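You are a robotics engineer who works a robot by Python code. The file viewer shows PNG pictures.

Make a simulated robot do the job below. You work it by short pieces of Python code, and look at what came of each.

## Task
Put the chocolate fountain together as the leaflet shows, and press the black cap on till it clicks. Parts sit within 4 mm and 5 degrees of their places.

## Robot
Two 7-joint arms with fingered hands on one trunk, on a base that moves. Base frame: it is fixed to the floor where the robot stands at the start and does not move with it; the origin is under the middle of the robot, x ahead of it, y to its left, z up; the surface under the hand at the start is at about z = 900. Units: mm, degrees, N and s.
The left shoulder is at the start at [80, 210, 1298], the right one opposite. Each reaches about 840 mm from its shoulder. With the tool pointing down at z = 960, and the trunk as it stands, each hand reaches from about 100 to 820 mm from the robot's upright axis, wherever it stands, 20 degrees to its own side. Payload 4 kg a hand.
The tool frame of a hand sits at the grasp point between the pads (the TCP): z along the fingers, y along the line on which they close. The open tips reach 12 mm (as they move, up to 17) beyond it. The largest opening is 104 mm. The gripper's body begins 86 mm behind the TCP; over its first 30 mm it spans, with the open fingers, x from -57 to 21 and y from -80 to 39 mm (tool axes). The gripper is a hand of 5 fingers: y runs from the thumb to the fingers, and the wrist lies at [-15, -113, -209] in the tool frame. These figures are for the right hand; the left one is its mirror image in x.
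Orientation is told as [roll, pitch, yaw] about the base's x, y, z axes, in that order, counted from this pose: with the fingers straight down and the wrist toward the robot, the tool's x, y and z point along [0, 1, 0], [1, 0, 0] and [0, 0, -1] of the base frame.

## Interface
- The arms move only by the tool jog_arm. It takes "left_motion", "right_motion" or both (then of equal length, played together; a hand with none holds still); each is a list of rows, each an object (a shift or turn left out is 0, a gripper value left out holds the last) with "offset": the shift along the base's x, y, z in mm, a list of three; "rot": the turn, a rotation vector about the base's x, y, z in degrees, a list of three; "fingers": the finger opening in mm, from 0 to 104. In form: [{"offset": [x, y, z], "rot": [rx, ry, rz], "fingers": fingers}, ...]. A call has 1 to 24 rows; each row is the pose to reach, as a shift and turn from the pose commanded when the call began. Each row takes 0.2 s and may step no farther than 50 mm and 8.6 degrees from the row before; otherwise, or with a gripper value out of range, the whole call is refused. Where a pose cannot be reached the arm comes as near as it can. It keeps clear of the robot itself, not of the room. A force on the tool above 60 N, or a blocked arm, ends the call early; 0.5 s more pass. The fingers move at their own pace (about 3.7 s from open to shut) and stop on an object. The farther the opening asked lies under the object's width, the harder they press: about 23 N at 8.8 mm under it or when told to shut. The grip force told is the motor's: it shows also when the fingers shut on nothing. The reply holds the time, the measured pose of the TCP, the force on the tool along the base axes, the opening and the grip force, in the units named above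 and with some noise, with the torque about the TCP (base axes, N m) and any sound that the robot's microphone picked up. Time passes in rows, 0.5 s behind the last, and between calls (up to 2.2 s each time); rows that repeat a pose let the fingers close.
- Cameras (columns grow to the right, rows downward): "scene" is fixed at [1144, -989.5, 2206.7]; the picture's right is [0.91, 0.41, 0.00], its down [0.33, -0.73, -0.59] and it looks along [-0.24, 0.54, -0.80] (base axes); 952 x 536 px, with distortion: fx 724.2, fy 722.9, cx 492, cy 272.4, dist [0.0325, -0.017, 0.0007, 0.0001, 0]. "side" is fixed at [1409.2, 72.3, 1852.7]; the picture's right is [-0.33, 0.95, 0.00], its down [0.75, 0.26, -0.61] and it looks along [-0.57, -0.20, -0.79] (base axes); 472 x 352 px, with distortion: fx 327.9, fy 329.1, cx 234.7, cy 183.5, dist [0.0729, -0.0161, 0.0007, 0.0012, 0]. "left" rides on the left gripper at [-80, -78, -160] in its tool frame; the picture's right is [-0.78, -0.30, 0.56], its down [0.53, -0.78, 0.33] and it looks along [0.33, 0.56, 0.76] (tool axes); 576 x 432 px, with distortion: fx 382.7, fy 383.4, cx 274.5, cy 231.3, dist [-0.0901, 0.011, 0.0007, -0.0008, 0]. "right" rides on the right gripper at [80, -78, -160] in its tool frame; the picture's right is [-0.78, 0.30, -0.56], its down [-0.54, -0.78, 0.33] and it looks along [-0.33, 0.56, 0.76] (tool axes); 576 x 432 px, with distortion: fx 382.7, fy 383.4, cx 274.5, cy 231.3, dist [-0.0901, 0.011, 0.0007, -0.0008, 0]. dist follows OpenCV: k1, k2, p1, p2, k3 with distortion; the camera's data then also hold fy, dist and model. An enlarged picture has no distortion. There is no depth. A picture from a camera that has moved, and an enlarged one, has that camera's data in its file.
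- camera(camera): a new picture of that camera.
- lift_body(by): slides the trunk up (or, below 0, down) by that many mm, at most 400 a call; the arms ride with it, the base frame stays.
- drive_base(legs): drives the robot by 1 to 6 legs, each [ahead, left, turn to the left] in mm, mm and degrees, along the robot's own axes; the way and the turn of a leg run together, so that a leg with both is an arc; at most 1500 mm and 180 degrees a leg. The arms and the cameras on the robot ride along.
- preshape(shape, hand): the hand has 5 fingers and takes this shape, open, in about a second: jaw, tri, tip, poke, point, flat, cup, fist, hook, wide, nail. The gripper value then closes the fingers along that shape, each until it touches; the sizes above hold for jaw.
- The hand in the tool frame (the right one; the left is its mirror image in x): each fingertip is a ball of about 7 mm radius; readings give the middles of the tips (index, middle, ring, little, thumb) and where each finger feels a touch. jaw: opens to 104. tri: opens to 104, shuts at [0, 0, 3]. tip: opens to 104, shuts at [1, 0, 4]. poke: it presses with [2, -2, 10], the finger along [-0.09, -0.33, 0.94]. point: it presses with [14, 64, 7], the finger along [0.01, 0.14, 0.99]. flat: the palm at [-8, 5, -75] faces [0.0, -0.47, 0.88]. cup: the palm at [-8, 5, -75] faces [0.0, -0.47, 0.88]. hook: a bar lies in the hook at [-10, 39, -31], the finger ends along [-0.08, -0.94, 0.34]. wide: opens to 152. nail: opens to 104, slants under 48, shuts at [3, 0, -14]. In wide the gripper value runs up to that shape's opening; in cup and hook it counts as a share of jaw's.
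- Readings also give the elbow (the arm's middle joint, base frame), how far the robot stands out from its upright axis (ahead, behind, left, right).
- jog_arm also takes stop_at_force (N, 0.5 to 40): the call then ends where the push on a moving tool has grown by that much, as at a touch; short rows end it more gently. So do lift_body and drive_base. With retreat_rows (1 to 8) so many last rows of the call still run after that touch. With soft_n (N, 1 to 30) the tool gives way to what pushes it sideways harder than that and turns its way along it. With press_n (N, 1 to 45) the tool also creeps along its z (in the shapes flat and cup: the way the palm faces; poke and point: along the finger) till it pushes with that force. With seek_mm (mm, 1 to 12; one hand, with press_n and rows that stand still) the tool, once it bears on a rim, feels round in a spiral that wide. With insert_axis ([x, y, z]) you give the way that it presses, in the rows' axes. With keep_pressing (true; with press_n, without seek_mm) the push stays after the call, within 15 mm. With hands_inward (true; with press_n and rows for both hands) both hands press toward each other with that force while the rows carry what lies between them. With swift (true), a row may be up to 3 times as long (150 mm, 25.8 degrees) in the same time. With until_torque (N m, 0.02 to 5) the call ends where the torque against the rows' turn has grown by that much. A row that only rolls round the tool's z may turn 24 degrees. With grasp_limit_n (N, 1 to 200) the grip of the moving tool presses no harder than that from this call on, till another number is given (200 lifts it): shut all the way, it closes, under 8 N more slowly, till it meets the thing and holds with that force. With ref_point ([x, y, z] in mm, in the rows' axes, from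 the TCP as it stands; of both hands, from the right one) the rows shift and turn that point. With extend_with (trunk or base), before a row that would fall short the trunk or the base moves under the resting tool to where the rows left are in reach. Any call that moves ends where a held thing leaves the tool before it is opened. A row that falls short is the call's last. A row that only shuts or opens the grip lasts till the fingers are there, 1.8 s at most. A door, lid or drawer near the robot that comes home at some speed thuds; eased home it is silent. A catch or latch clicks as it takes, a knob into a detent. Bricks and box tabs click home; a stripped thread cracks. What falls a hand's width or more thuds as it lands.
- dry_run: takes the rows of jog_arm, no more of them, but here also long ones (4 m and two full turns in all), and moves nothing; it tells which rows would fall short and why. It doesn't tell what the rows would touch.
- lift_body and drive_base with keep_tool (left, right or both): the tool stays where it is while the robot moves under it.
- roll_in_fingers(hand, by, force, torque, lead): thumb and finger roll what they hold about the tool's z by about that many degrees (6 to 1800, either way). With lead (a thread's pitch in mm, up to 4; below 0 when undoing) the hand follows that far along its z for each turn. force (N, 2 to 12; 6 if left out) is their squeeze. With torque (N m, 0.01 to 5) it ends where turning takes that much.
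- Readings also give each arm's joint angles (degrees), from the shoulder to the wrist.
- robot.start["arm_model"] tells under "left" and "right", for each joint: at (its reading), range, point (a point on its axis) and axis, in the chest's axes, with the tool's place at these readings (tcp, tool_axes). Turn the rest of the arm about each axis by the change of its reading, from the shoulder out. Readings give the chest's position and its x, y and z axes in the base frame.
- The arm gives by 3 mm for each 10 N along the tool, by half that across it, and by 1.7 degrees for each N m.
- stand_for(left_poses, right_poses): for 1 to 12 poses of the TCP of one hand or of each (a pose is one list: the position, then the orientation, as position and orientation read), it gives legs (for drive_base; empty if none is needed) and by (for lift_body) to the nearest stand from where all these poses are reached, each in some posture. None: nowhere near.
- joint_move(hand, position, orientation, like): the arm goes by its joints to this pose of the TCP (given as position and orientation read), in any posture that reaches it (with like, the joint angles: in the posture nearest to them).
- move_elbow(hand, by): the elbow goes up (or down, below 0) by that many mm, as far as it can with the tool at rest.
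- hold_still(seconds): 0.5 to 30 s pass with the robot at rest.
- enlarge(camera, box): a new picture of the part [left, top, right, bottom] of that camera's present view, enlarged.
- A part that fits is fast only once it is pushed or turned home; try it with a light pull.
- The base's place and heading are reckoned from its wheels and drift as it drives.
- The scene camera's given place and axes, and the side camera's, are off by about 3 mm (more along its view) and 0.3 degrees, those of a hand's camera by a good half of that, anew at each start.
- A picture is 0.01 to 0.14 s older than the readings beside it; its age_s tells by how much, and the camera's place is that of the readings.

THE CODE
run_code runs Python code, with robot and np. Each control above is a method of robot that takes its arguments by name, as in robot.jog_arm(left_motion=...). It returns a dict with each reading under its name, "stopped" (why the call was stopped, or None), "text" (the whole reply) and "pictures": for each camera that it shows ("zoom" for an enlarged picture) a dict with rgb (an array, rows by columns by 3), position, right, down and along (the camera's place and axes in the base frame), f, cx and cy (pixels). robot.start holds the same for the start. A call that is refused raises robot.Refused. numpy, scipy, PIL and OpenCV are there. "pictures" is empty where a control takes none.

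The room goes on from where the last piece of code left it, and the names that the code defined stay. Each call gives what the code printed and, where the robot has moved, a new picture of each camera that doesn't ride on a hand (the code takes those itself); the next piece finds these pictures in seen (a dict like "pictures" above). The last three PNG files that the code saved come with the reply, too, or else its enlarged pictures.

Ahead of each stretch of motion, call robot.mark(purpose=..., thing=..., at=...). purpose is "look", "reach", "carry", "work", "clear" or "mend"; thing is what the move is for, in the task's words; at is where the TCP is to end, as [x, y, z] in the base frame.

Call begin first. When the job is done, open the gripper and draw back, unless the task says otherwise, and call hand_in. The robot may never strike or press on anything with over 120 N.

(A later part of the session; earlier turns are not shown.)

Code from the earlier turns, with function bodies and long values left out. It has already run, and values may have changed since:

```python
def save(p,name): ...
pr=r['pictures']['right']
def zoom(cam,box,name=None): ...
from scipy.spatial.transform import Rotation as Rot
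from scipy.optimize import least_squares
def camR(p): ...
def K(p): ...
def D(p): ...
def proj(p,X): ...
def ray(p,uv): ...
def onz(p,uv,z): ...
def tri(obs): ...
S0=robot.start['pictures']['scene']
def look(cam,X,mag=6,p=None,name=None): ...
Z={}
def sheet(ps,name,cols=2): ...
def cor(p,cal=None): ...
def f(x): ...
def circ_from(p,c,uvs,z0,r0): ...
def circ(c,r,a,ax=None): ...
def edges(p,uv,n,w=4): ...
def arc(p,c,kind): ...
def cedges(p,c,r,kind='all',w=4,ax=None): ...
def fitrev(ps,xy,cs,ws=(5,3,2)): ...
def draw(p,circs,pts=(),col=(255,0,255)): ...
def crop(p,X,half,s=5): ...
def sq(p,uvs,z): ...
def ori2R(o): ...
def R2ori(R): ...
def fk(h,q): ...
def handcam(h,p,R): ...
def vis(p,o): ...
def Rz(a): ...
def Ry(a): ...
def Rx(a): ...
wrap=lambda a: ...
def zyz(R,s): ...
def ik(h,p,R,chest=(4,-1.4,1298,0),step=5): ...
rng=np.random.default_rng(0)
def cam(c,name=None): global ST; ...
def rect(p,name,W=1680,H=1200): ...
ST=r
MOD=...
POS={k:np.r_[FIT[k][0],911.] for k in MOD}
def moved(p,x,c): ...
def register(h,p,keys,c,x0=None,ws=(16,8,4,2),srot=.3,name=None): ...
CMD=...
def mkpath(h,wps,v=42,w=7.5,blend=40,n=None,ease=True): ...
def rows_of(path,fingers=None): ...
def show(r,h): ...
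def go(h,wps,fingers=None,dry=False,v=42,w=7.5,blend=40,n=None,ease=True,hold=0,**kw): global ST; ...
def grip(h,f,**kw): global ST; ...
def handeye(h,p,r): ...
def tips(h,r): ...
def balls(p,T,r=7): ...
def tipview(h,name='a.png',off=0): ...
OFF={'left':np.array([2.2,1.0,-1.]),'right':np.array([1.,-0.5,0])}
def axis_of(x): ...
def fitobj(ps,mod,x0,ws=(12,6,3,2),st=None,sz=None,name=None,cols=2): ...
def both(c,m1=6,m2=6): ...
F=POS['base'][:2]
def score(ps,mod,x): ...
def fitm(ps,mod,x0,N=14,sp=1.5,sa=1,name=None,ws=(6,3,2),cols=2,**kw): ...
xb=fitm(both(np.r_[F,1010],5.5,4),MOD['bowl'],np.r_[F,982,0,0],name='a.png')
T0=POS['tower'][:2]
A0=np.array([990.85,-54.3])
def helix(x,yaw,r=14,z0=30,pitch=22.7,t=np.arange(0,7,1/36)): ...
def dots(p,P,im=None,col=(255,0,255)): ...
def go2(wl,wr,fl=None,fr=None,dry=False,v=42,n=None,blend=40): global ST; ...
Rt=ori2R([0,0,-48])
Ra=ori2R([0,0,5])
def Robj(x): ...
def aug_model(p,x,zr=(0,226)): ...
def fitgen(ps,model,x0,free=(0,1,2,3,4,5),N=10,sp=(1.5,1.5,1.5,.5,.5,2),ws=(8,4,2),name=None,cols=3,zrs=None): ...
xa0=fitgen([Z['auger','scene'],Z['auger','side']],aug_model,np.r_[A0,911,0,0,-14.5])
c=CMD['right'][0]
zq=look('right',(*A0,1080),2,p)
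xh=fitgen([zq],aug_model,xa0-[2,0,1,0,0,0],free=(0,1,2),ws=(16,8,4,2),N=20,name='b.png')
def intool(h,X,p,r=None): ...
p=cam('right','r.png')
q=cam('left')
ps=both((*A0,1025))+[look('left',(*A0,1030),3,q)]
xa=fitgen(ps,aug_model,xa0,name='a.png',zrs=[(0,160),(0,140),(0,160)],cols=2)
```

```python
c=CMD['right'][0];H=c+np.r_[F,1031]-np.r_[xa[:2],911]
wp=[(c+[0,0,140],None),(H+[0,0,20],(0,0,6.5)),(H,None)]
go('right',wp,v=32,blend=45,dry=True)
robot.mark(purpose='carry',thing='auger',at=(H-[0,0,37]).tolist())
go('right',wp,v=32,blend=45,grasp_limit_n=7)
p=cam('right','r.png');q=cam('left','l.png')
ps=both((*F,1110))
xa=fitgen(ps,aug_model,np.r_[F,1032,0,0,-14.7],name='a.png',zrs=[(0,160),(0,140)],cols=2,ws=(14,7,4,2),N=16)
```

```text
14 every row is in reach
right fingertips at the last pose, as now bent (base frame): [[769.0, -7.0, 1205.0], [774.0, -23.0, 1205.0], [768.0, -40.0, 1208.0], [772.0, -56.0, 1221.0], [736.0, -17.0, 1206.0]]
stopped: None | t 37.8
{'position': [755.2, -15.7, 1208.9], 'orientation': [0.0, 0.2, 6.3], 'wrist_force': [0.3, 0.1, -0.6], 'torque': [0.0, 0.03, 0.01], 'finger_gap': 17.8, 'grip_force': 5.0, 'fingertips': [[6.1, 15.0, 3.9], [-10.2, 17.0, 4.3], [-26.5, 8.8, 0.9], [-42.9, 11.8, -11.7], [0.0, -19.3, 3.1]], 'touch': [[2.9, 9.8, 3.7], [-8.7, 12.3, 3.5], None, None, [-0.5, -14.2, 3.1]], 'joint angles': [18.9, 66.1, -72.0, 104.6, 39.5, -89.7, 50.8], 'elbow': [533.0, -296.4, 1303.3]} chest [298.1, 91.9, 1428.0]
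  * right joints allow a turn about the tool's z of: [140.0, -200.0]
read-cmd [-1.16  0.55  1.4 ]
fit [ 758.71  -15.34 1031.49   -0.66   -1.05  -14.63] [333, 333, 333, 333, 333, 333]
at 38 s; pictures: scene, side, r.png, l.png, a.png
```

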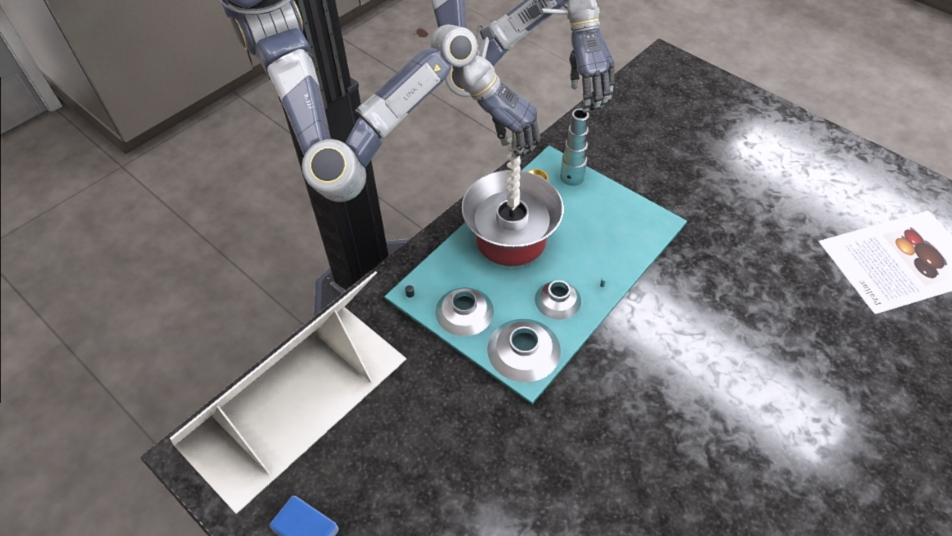

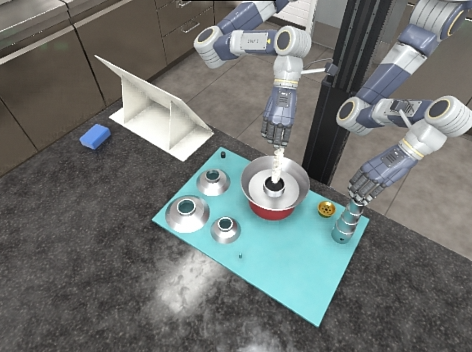

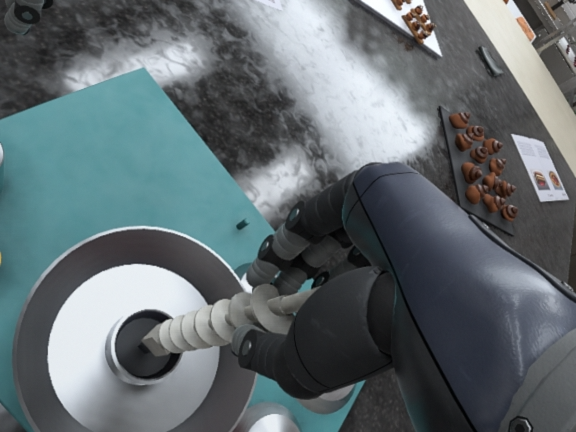

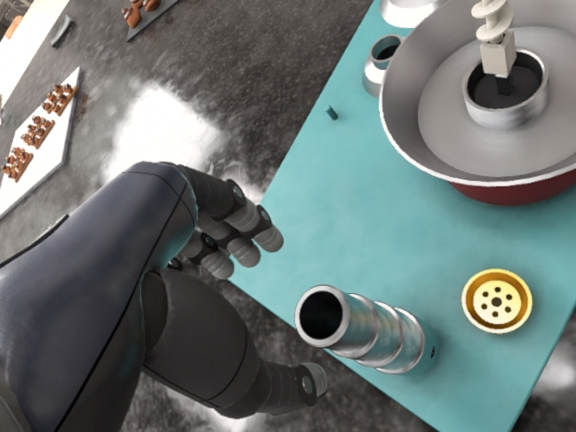

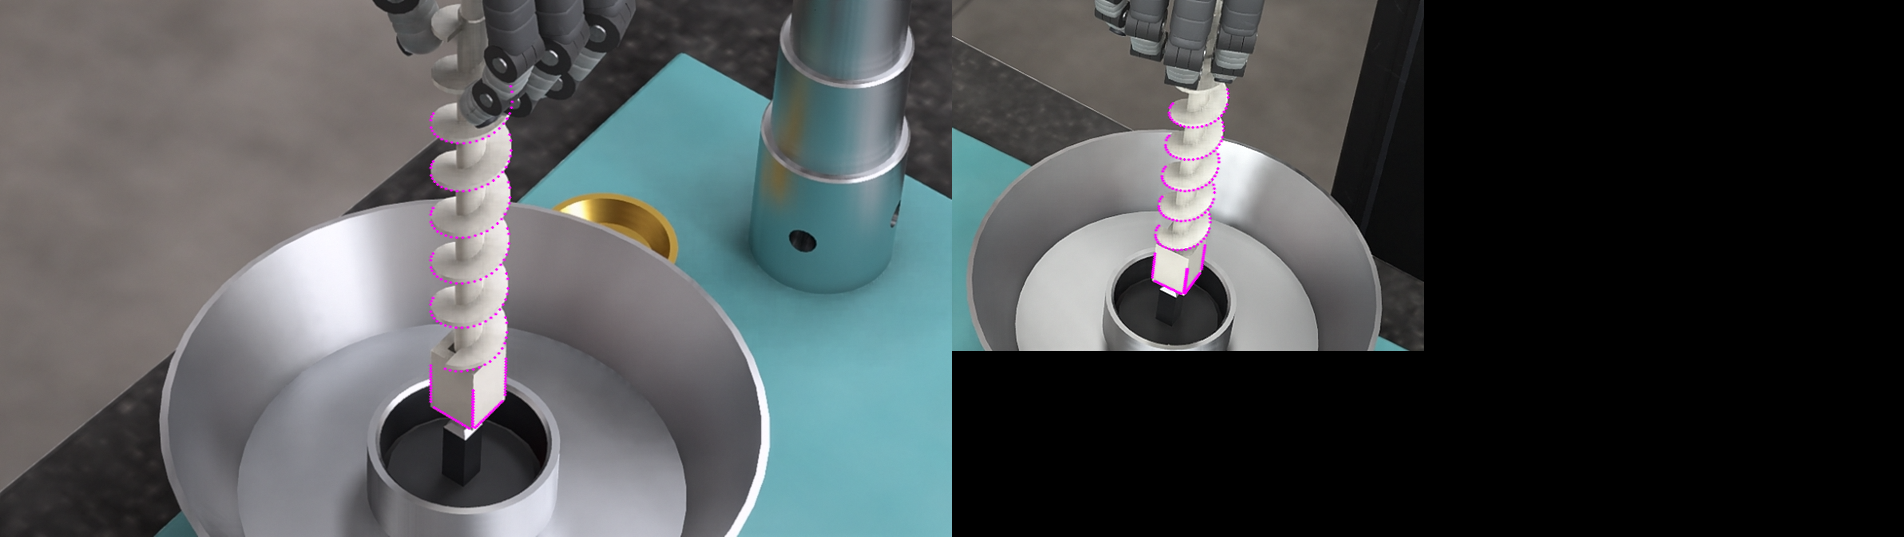

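```python
def align(h,x,tgt,k=1.,dyaw=0,tax=(0,0,1)):
    dR=Rz(dyaw)@Rot.from_rotvec(Rot.align_vectors([tax],[axis_of(x)])[0].as_rotvec()*k).as_matrix()
    tcp=np.array(ST[h+'_position'])+OFF[h];new=np.array(tgt)-dR@(x[:3]-tcp)
    return CMD[h][0]+new-tcp,dR@CMD[h][1]
pA,RA=align('right',xa,np.r_[F,1025.5]);print(pA-CMD['right'][0],R2ori(RA))
robot.mark(purpose='carry',thing='auger',at=(pA-[0,0,31]).tolist())
go('right',[(pA,RA),(pA-[0,0,15],None)],v=4,blend=1,stop_at_force=3)
ps=both((*F,1100))
xa=fitgen(ps,aug_model,np.r_[F,1011,0,0,-14.7],name='a.png',zrs=[(0,160),(0,140)],cols=2,ws=(14,7,4,2),N=16)
```

```text
[ 0.96  1.89 -6.02] [-0.97  0.78  6.49]
stopped: stopped in row 6 (right hand): the force on the tool changed by as much as was asked; the commanded pose now lies on the row's line, as far along as the tool got | t 39.4
{'position': [756.6, -11.6, 1199.5], 'orientation': [-1.0, 0.9, 6.3], 'wrist_force': [0.0, 0.5, 0.6], 'torque': [0.03, -0.02, -0.02], 'finger_gap': 18.7, 'grip_force': 5.2, 'fingertips': [[6.1, 15.0, 3.9], [-10.2, 17.0, 4.3], [-26.5, 8.8, 0.9], [-42.9, 11.8, -11.7], [1.4, -18.4, 3.2]], 'touch': [[2.6, 11.2, 4.3], [-9.0, 11.9, 3.7], None, None, [0.2, -13.0, 3.3]], 'joint angles': [17.9, 65.5, -73.1, 103.6, 38.3, -89.7, 51.0], 'elbow': [537.6, -290.9, 1296.6]} chest [298.0, 92.1, 1428.0]
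  * right joints allow a turn about the tool's z of: [140.0, -190.0]
  * stopped in row 6 (right hand): the force on the tool changed by as much as was asked; the commanded pose now lies on the row's line, as far along as the tool got
fit [ 752.95  -14.56 1022.36    1.41   -0.21  -16.01] [323, 319, 209, 204, 203, 201]
at 39 s; pictures: scene, side, a.png
```

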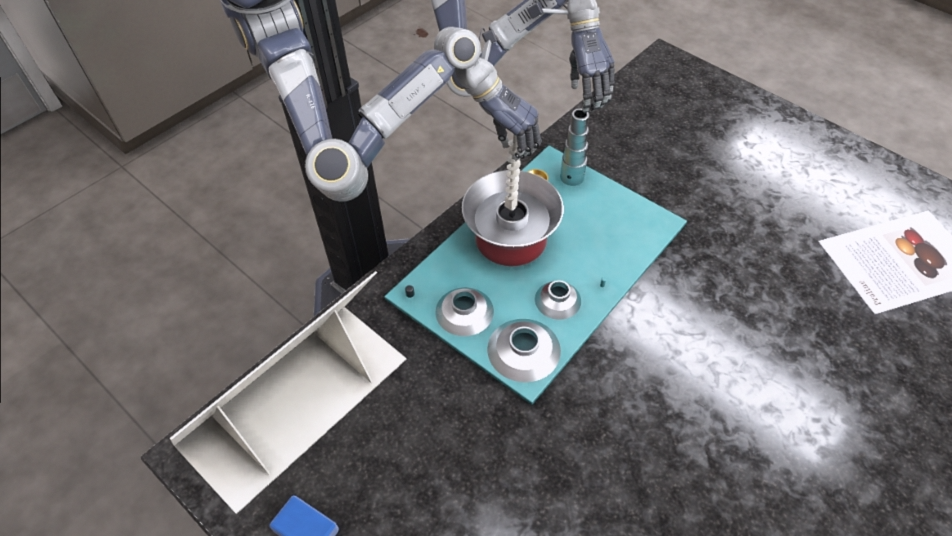

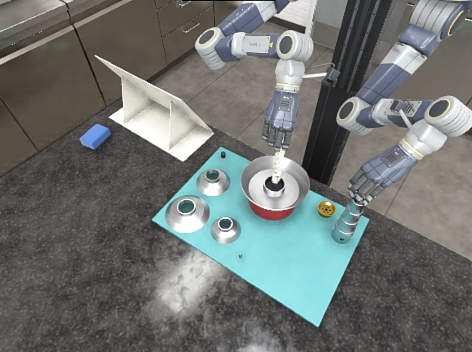

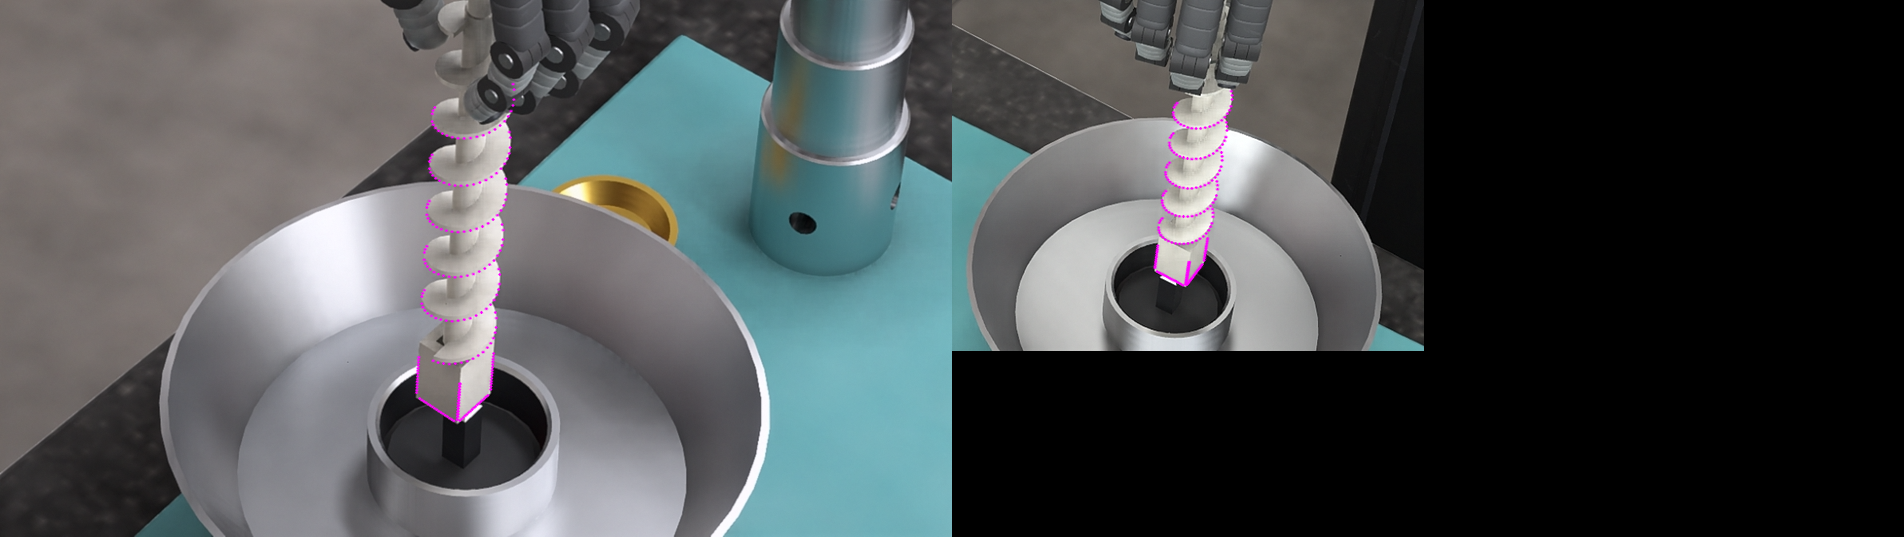

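```python
pA,RA=align('right',xa,np.r_[F,1025.5],dyaw=1.2);print(pA-CMD['right'][0],R2ori(RA))
robot.mark(purpose='mend',thing='auger',at=pA.tolist())
go('right',[(CMD['right'][0]+[0,0,3],None),(pA,RA)],n=3,blend=1)
ps=both((*F,1100))
xa=fitgen(ps,aug_model,np.r_[F,1025.5,0,0,-14.7],name='a.png',zrs=[(0,160),(0,140)],cols=2,ws=(14,7,4,2),N=16);print(xa[:2]-F)
```

```text
[ 0.24 -1.46  3.22] [-1.36 -0.48  7.5 ]
stopped: None | t 40.5
{'position': [756.3, -14.5, 1201.7], 'orientation': [-1.5, -0.5, 7.9], 'wrist_force': [0.4, -0.4, -0.8], 'torque': [0.0, 0.0, 0.02], 'finger_gap': 18.8, 'grip_force': 5.4, 'fingertips': [[6.1, 15.0, 3.9], [-10.2, 17.0, 4.3], [-26.5, 8.8, 0.9], [-42.9, 11.8, -11.7], [-0.4, -19.0, 3.4]], 'touch': [[2.7, 10.1, 3.6], [-9.2, 12.3, 4.4], None, None, [-0.7, -13.3, 2.7]], 'joint angles': [18.9, 65.4, -73.4, 104.8, 37.6, -88.9, 49.8], 'elbow': [532.9, -296.5, 1297.7]} chest [298.7, 92.3, 1426.9]
  * right joints allow a turn about the tool's z of: [140.0, -200.0]
read-cmd [-0.54 -1.44 -1.02]
fit [ 759.66  -15.62 1025.06   -1.01   -0.48  -14.44] [329, 329, 329, 329, 329, 329]
[2.05 1.09]
at 40 s; pictures: scene, side, a.png
```

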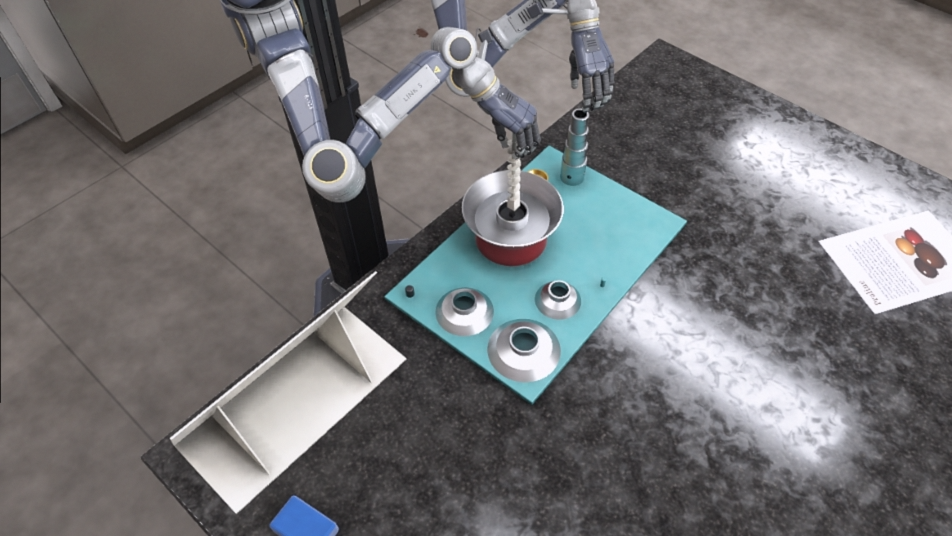

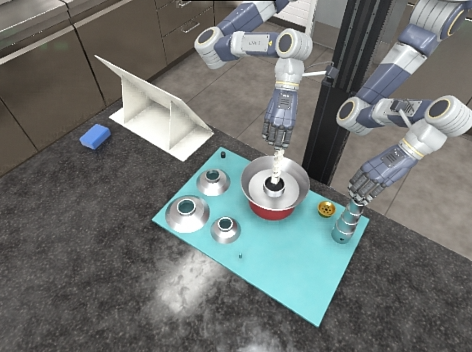

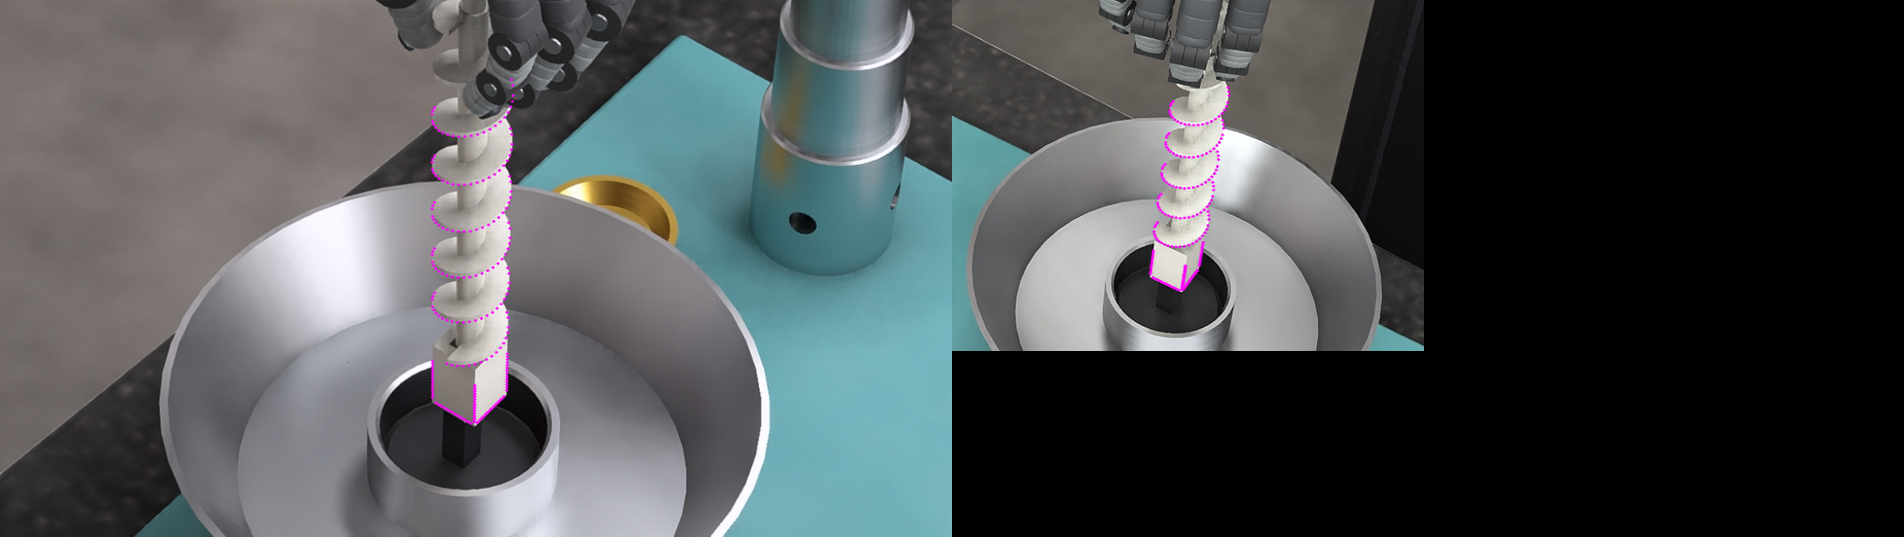

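```python
c=CMD['right'][0];d=np.r_[F-xa[:2],0]
robot.mark(purpose='carry',thing='auger',at=(c+d-[0,0,31]).tolist())
go('right',[(c+d-[0,0,.5],None),(c+d-[0,0,7],None)],n=4,ease=False,blend=.3,stop_at_force=3)
ps=both((*F,1100))
xa=fitgen(ps,aug_model,np.r_[F,ST['right_position'][2]-177,0,0,-14.7],name='a.png',zrs=[(0,160),(0,140)],cols=2,ws=(14,7,4,2),N=16);print(xa[:2]-F)
```

```text
stopped: None | t 41.6
{'position': [754.7, -14.5, 1195.8], 'orientation': [-1.4, -0.4, 7.8], 'wrist_force': [0.0, -0.3, -1.0], 'torque': [-0.03, 0.01, 0.01], 'finger_gap': 18.8, 'grip_force': 5.0, 'fingertips': [[6.1, 15.0, 3.9], [-10.2, 17.0, 4.3], [-26.5, 8.8, 0.9], [-42.9, 11.8, -11.7], [-0.4, -19.0, 3.4]], 'touch': [[3.4, 11.1, 4.2], [-8.1, 11.6, 3.6], None, None, [-0.8, -13.6, 2.7]], 'joint angles': [19.4, 64.3, -74.2, 105.2, 36.7, -88.4, 49.9], 'elbow': [529.2, -297.2, 1295.8]} chest [298.7, 92.3, 1426.9]
  * right joints allow a turn about the tool's z of: [130.0, -200.0]
read-cmd [-0.09 -0.35  0.08]
fit [ 757.42  -16.64 1018.26   -1.02   -0.37  -14.16] [334, 334, 333, 333, 333, 333]
[-0.2   0.07]
at 42 s; pictures: scene, side, a.png
```

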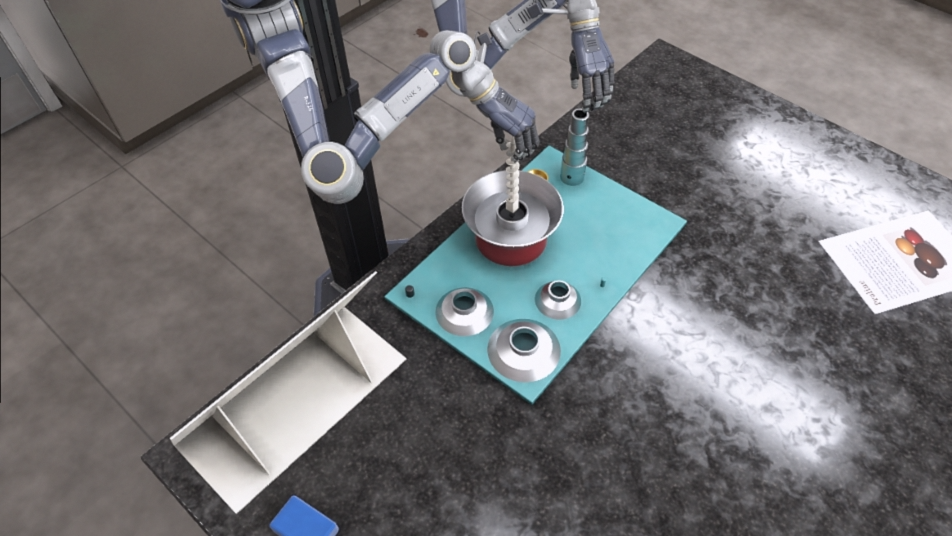

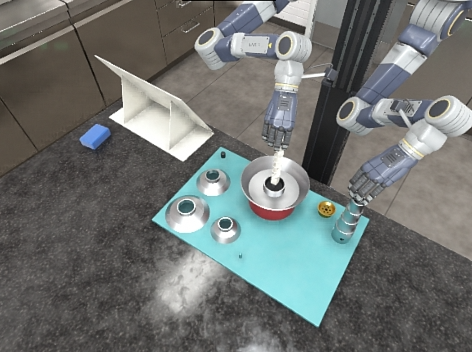

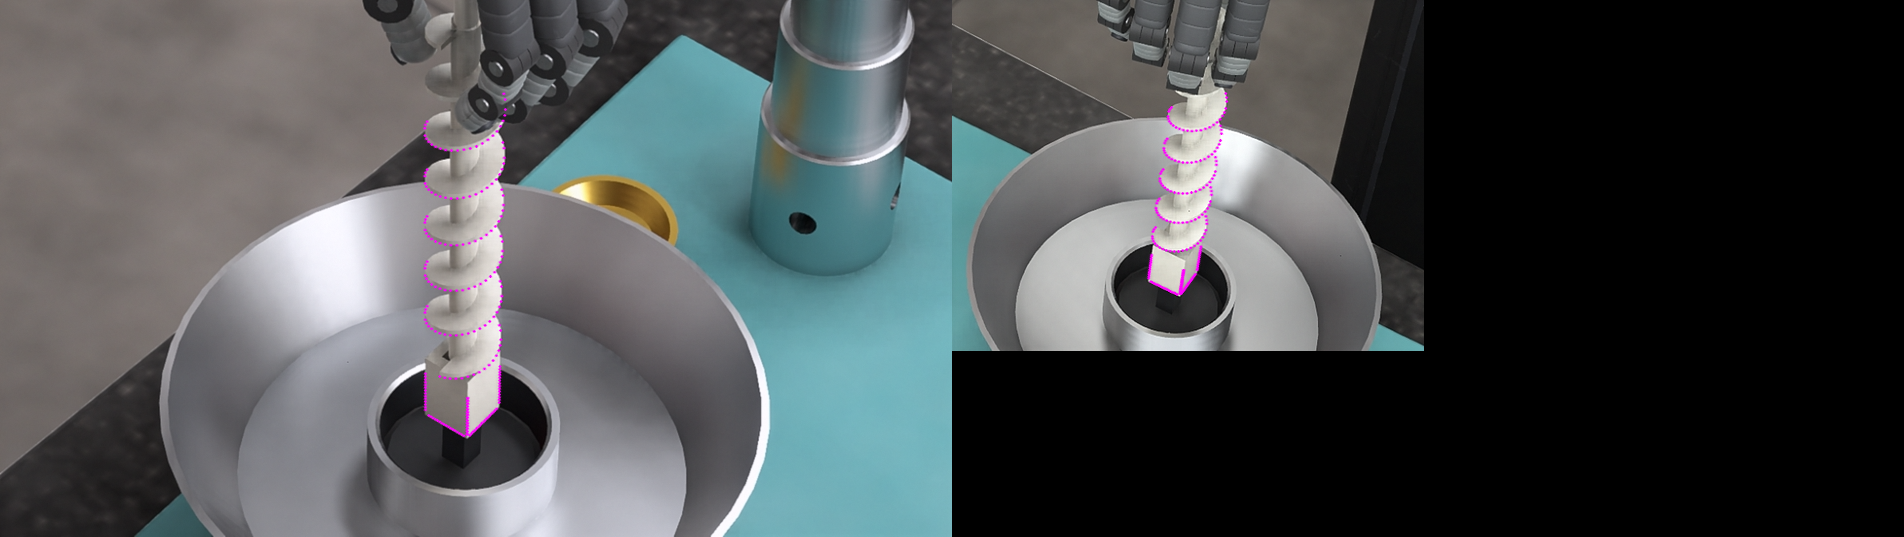

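```python
pA,RA=align('right',xa,np.r_[F,1008])
go('right',[(pA,RA),(pA-[0,0,15],None)],v=4.5,blend=2,stop_at_force=3.5)
ps=both((*F,1090))
xa=fitgen(ps,aug_model,np.r_[F,ST['right_position'][2]-177,0,0,-14.7],name='a.png',zrs=[(0,160),(0,140)],cols=2,ws=(14,7,4,2),N=16);print(xa[:2]-F)
q=cam('left');look('left',(*F,1005),5,q,'l.png')
```

```text
stopped: None | t 43.2
{'position': [757.5, -13.9, 1170.2], 'orientation': [-1.6, 0.6, 7.7], 'wrist_force': [-0.3, 0.2, 2.0], 'torque': [0.02, 0.0, 0.02], 'finger_gap': 19.9, 'grip_force': 4.7, 'fingertips': [[6.1, 15.0, 3.9], [-10.2, 17.0, 4.3], [-26.5, 8.8, 0.9], [-42.9, 11.8, -11.7], [-0.4, -19.0, 3.4]], 'touch': [[3.0, 10.4, 4.0], [-8.7, 12.4, 4.0], None, None, [-1.1, -13.4, 2.9]], 'joint angles': [19.4, 61.8, -76.4, 102.9, 34.6, -85.8, 49.2], 'elbow': [524.3, -292.6, 1283.2]} chest [298.6, 92.3, 1426.9]
  * right joints allow a turn about the tool's z of: [140.0, -190.0]
read-cmd [-0.64 -0.82 -0.22]
fit [757.63 -16.93 994.2    0.24   0.1  -12.58] [342, 342, 342, 342, 342, 342]
[ 0.01 -0.21]
at 43 s; pictures: scene, side, a.png, l.png
```

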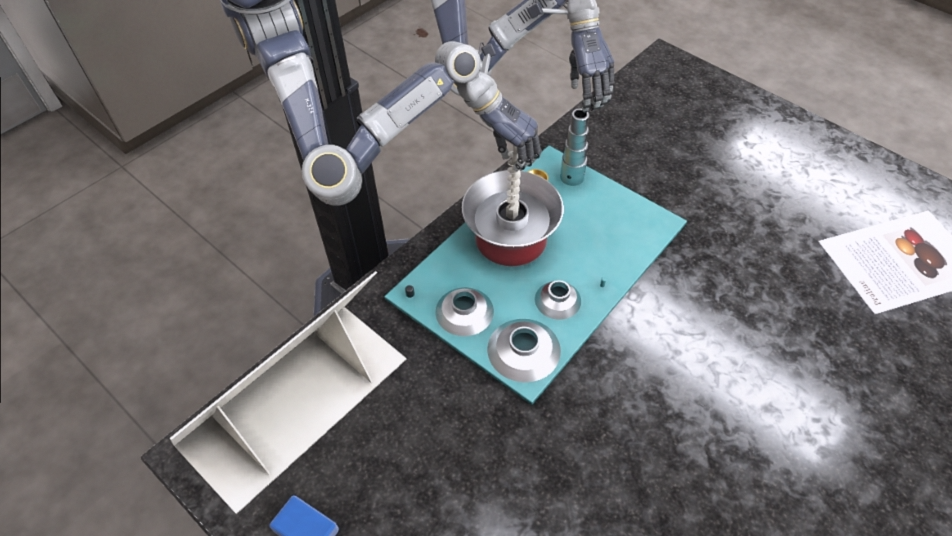

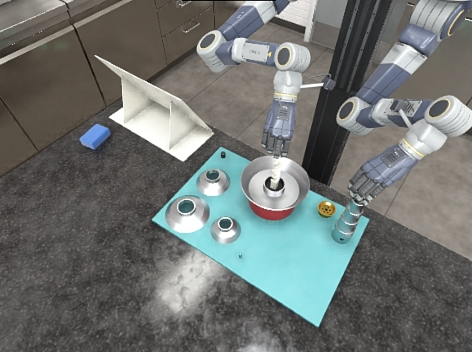

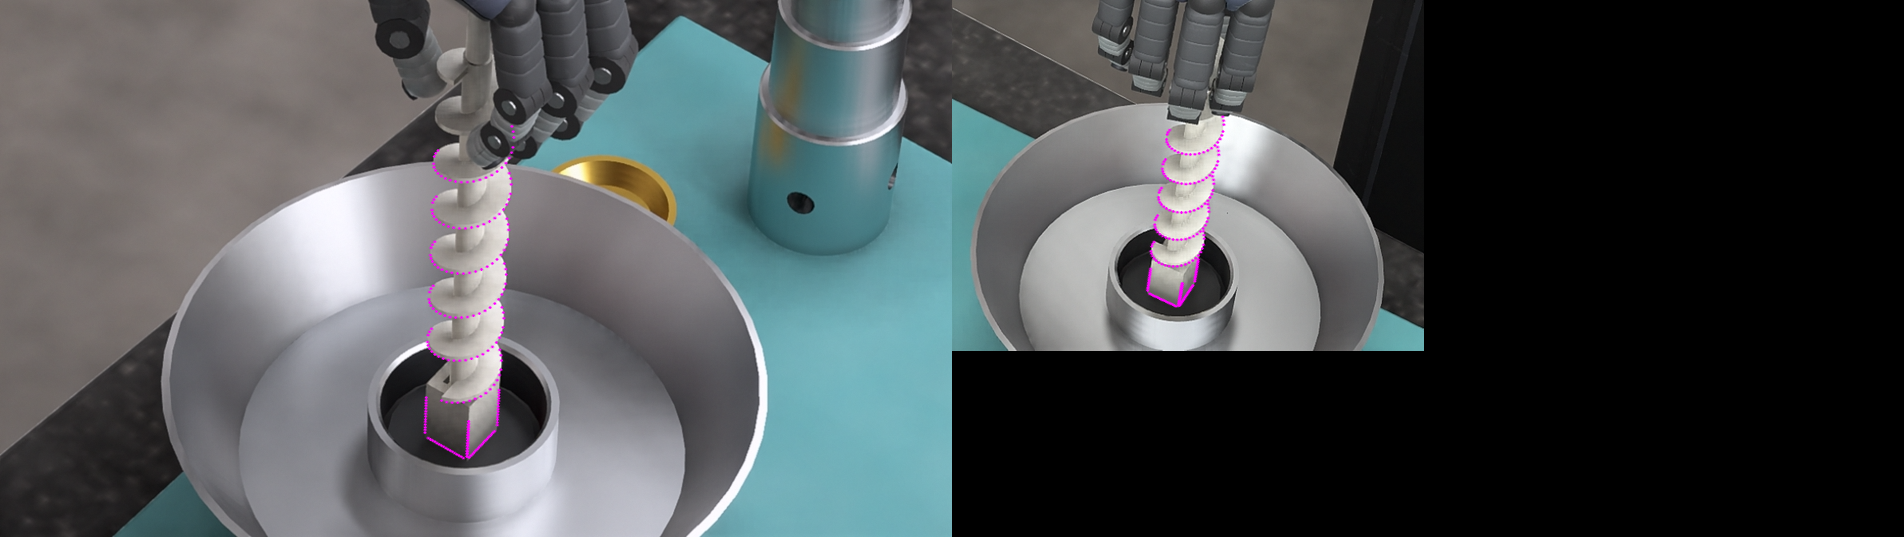

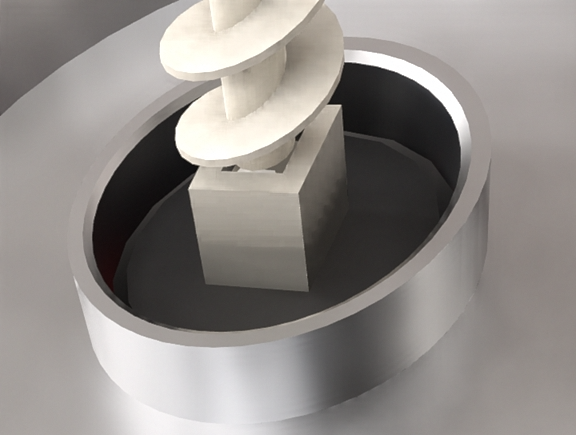

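```python
c=CMD['right'][0]
RB=ori2R([48,0,-60]);WB=np.r_[POS['big'][:2],1010]
print('scene px fountain',proj(cor(S0),[(*F,1000),(*F,1230),(*F,1430)]).tolist())
print('hand',proj(cor(S0),WB+np.array([[0,0,0],[0,0,-90],[80,-78,-160],[-15,-113,-209]])@RB.T).tolist())
wp=[(c+[0,0,105],None),(c+[70,-130,105],(15,0,-15)),(WB+[0,0,60],RB),(WB,None)]
go('right',wp,dry=True,blend=30)
go('right',wp+[(WB-[0,0,65],None),(WB+[0,0,200],None)],dry=True,blend=30,n=24)
```

```text
scene px fountain [[511.98906312632363, 213.63193562714034], [514.9359149887563, 135.71600939347994], [518.2399027812105, 48.78535948401776]]
hand [[525.6812511818687, 323.61707274139457], [491.5440097949667, 309.423650940456], [488.19916106356675, 241.61084687514784], [433.52356126243944, 243.8188666383255]]
17 every row is in reach
right fingertips at the last pose, as now bent (base frame): [[910.0, -284.0, 1010.0], [901.0, -292.0, 998.0], [886.0, -291.0, 988.0], [870.0, -304.0, 985.0], [889.0, -257.0, 1006.0]]
24 every row is in reach
right fingertips at the last pose, as now bent (base frame): [[910.0, -284.0, 1210.0], [901.0, -292.0, 1198.0], [886.0, -291.0, 1188.0], [870.0, -304.0, 1185.0], [889.0, -257.0, 1206.0]]
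at 43 s; pictures: scene, side
```

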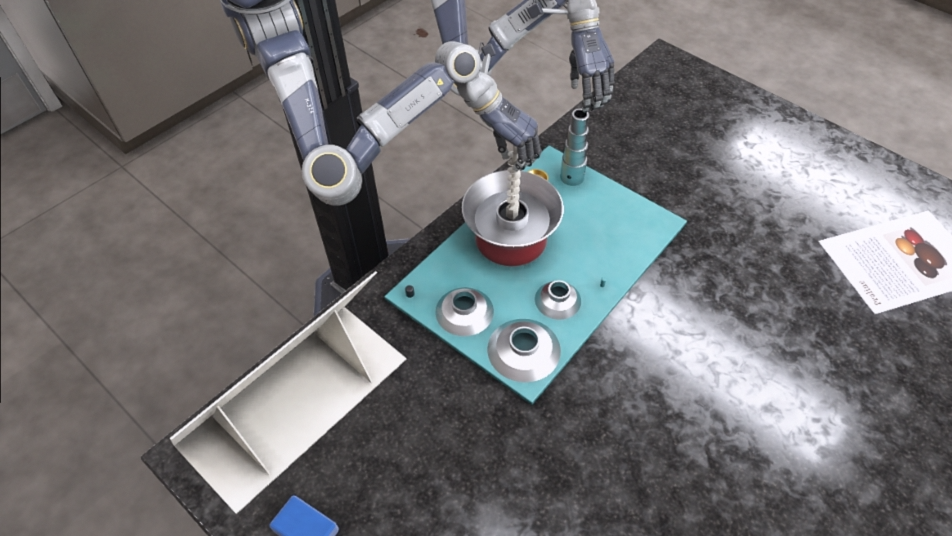

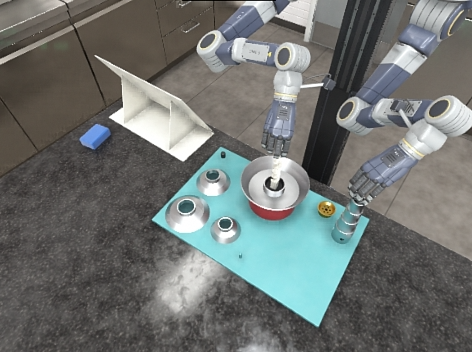

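```python
robot.mark(purpose='clear',thing='auger',at=WB.tolist())
grip('right',46)
go('right',wp,blend=30,fingers=78)
r=robot.preshape(shape='tip',hand='right');ST=r;show(r,'right')
q=cam('left','l.png')
POS['bowl']=np.r_[xb[:3]]
xr,m=register('left',q,['tower','crown'],[*T0,1095],srot=.3);print(xr,m,handeye('left',q,ST)[0],ST['left_position'])
print('in tool',intool('left',np.r_[T0,1092]-xr[:3],q),Rt.T@(np.r_[T0,1092]-ST['left_position']-OFF['left']))
xa=fitgen(both((*F,1110)),aug_model,np.r_[F,994.3,0,0,-14],ws=(14,7,4,2),N=10);print('top',xa[:3]+axis_of(xa)*225)
p=cam('right','r.png');sheet(both(WB+[-30,0,30]),'a.png')
```

```text
stopped: None | t 44.6
{'position': [758.0, -14.8, 1169.4], 'orientation': [-1.6, 0.7, 7.7], 'wrist_force': [0.0, 0.7, -0.7], 'mean force': [-0.07, 0.17, 0.72], 'torque': [0.02, -0.01, 0.0], 'finger_gap': 44.7, 'grip_force': 0.0, 'fingertips': [[6.1, 29.2, 4.5], [-11.2, 30.1, 3.9], [-27.0, 29.9, 1.8], [-42.8, 31.6, -12.3], [0.0, -30.9, 3.5]], 'joint angles': [19.5, 61.6, -76.5, 102.7, 34.5, -85.7, 49.2], 'elbow': [522.9, -291.3, 1282.2]} chest [298.7, 92.4, 1426.9]
  * right joints allow a turn about the tool's z of: [140.0, -190.0]
stopped: None | t 48.6
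{'position': [895.6, -274.6, 1009.0], 'orientation': [48.2, -0.1, -59.8], 'wrist_force': [1.1, 0.7, 1.4], 'torque': [0.04, -0.03, 0.01], 'finger_gap': 76.7, 'grip_force': 0.0, 'fingertips': [[7.1, 46.3, 3.9], [-11.7, 45.6, 4.1], [-28.3, 46.0, 0.4], [-43.2, 46.0, -14.5], [-0.4, -46.5, 3.1]], 'joint angles': [34.8, 28.6, -51.4, 63.3, 1.7, -26.6, 85.6], 'elbow': [395.5, -240.1, 1156.8]} chest [298.4, 91.9, 1427.4]
  * right joints allow a turn about the tool's z of: [110.0, -90.0]
read-cmd [-1.48 -0.88 -1.  ]
stopped: None | t 49.5
{'position': [895.5, -274.5, 1009.3], 'orientation': [48.0, 0.1, -60.0], 'wrist_force': [-1.2, 0.2, 0.3], 'torque': [-0.02, 0.02, 0.01], 'finger_gap': 99.9, 'grip_force': 0.0, 'fingertips': [[1.9, 54.9, 4.4], [-9.6, -4.2, -43.2], [-24.8, -6.5, -51.7], [-37.6, -9.5, -54.7], [-0.3, -58.6, 2.0]], 'joint angles': [34.7, 28.6, -51.3, 63.3, 1.7, -26.7, 85.7], 'elbow': [395.5, -240.1, 1156.8]} chest [298.4, 91.9, 1427.4]
[ 0.41  1.01 -1.59 -0.03 -0.04 -0.18] 0.1817356727184597 [ -79.75  -78.55 -161.46] [810.7, 223.2, 1161.7]
in tool [ 4.48  3.14 69.56] [ 3.16  1.5  68.7 ]
fit [757.64 -16.81 994.09  -0.01  -0.01 -12.7 ] [562, 561, 561, 561, 561, 561]
top [ 757.58  -16.84 1219.09]
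at 50 s; pictures: scene, side, l.png, r.png, a.png
```

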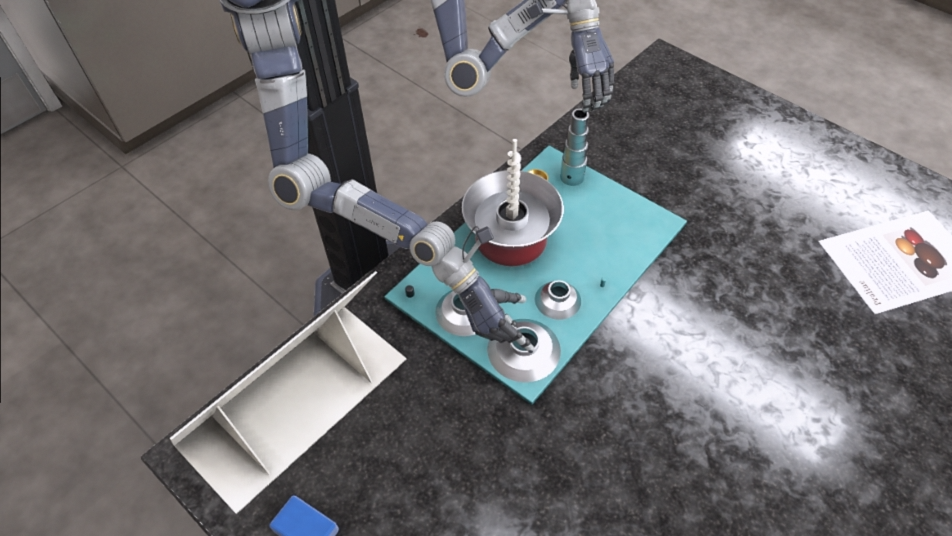

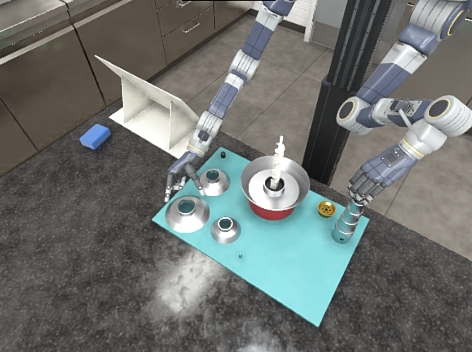

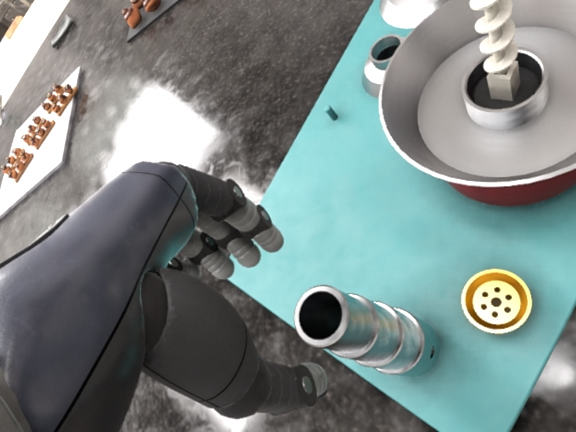

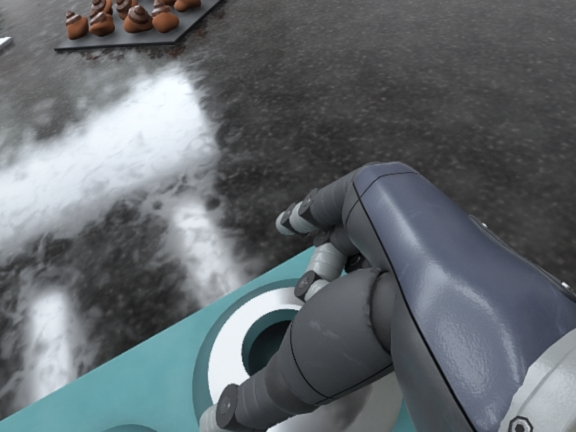

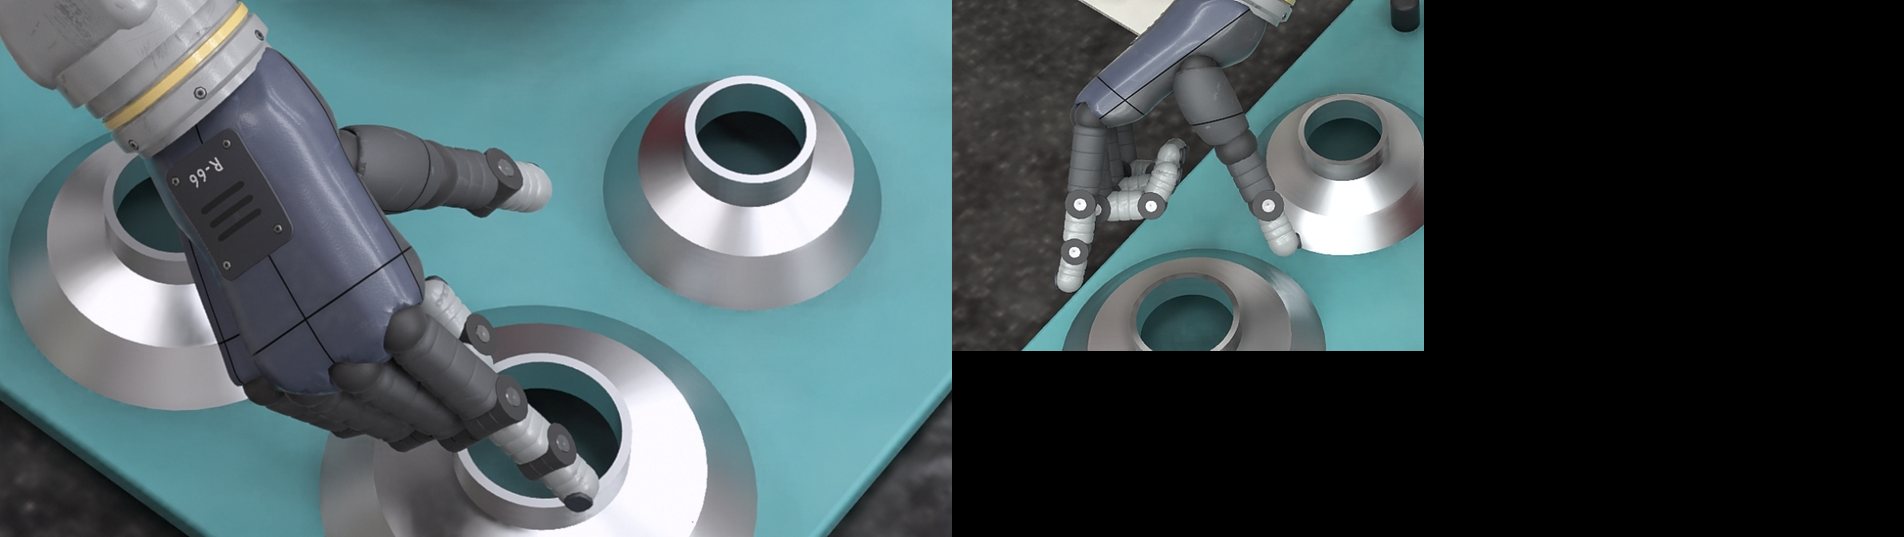

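```python
zr1=both(WB+[-30,0,30]);STr=ST;prT=p
c=CMD['left'][0];G=c+Rt@[1.0,1.3,0]+[0,0,-66]
robot.mark(purpose='reach',thing='tower',at=G.tolist())
go('left',[(G,None)],v=24,fingers=54)
q=cam('left','l.png')
xr,m=register('left',q,['tower','crown'],[*T0,1095],srot=.3);print(xr,m,handeye('left',q,ST)[0])
print('in tool',intool('left',np.r_[T0,1092]-xr[:3],q),Rt.T@(np.r_[T0,1092]-ST['left_position']-OFF['left']))
```

```text
stopped: None | t 50.9
{'position': [810.1, 223.5, 1094.9], 'orientation': [-0.2, -0.1, -48.0], 'wrist_force': [0.9, 0.6, 0.2], 'torque': [-0.02, 0.01, 0.01], 'finger_gap': 54.6, 'grip_force': 0.0, 'fingertips': [[-5.9, 34.4, 4.4], [10.7, 34.0, 3.7], [27.5, 34.8, -0.2], [43.1, 35.6, -11.9], [-0.4, -36.7, 3.0]], 'joint angles': [-22.2, 27.5, 57.3, 102.7, 11.6, -103.3, -64.1], 'elbow': [519.3, 184.8, 1156.6]} chest [298.2, 92.0, 1427.4]
  * left joints allow a turn about the tool's z of: [20.0, -240.0]
read-cmd [-3.17  0.67 -0.1 ]
[-0.65  1.08 -0.8  -0.02  0.01 -0.08] 0.17694934300346815 [ -78.99  -77.6  -160.76]
in tool [4.46 3.68 2.85] [3.4  2.12 1.9 ]
at 51 s; pictures: scene, side, l.png
```

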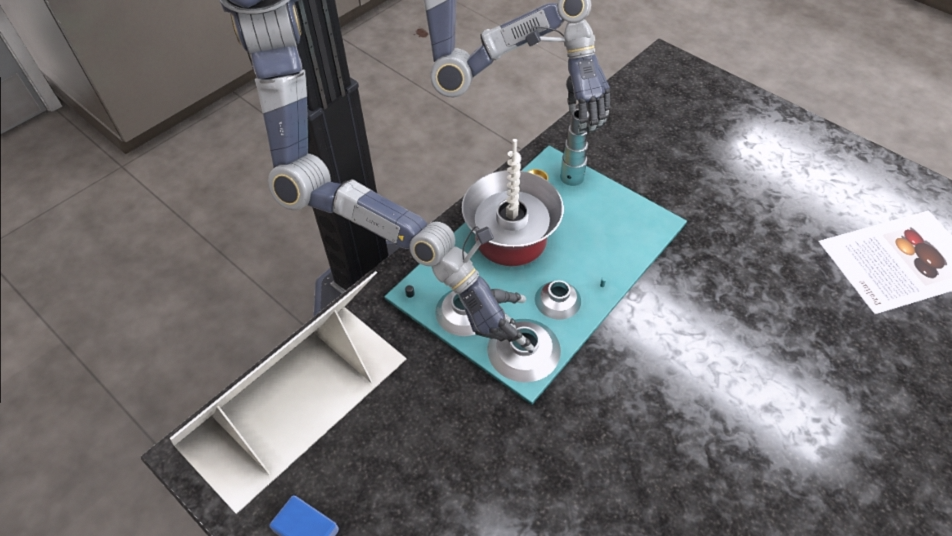

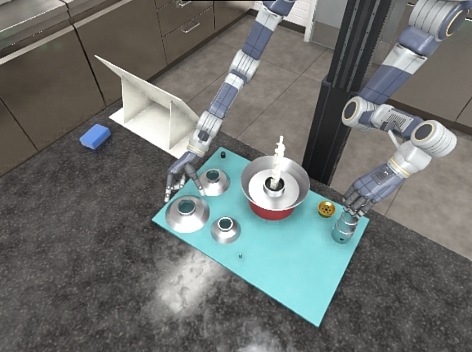

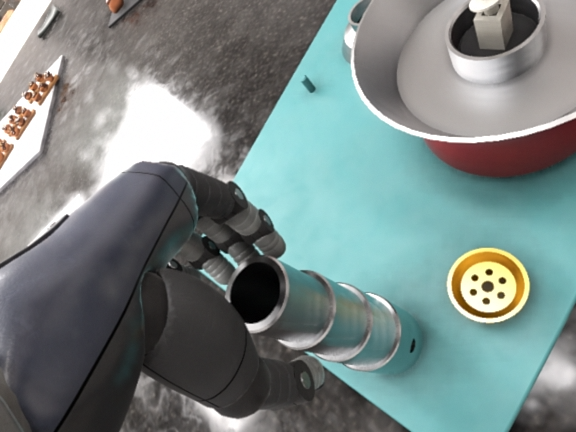

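```python
go('left',[(CMD['left'][0]+Rt@[2,3.2,0],None)],fingers=28,grasp_limit_n=5,hold=5)
xt=fitm(both((*T0,1000)),MOD['tower'][2:],POS['tower'],N=5,name='a.png')
if abs(xt[3:]).max()<1 and all(ST['left_touch'][i] is not None for i in(0,1,4)):
    grip('left',26,grasp_limit_n=9)
    xt=fitm(both((*T0,1000)),MOD['tower'][2:],POS['tower'],N=5,name='a.png')
```

```text
stopped: None | t 54.6
{'position': [815.9, 223.9, 1095.6], 'orientation': [-0.2, -0.1, -48.0], 'wrist_force': [-0.3, 0.8, 0.3], 'mean force': [-0.08, 0.36, 0.17], 'torque': [0.03, 0.0, -0.04], 'finger_gap': 33.6, 'grip_force': 3.3, 'fingertips': [[-5.7, 24.6, 4.0], [10.2, 23.0, 4.4], [27.1, 17.9, 0.2], [43.4, 20.8, -11.9], [0.0, -23.5, 2.7]], 'touch': [[-4.2, 18.4, 4.4], None, None, None, [-0.5, -18.1, 2.8]], 'joint angles': [-21.7, 28.3, 56.7, 101.8, 11.0, -102.9, -64.1], 'elbow': [522.0, 181.5, 1158.7]} chest [298.2, 92.0, 1427.4]
  * left joints allow a turn about the tool's z of: [30.0, -240.0]
read-cmd [-0.99  2.11  0.6 ]
fit [816.27 225.05 910.93   0.08  -0.07] 0.23 scores [369, 367, 229, 199, 184]
at 55 s; pictures: scene, side, a.png
```

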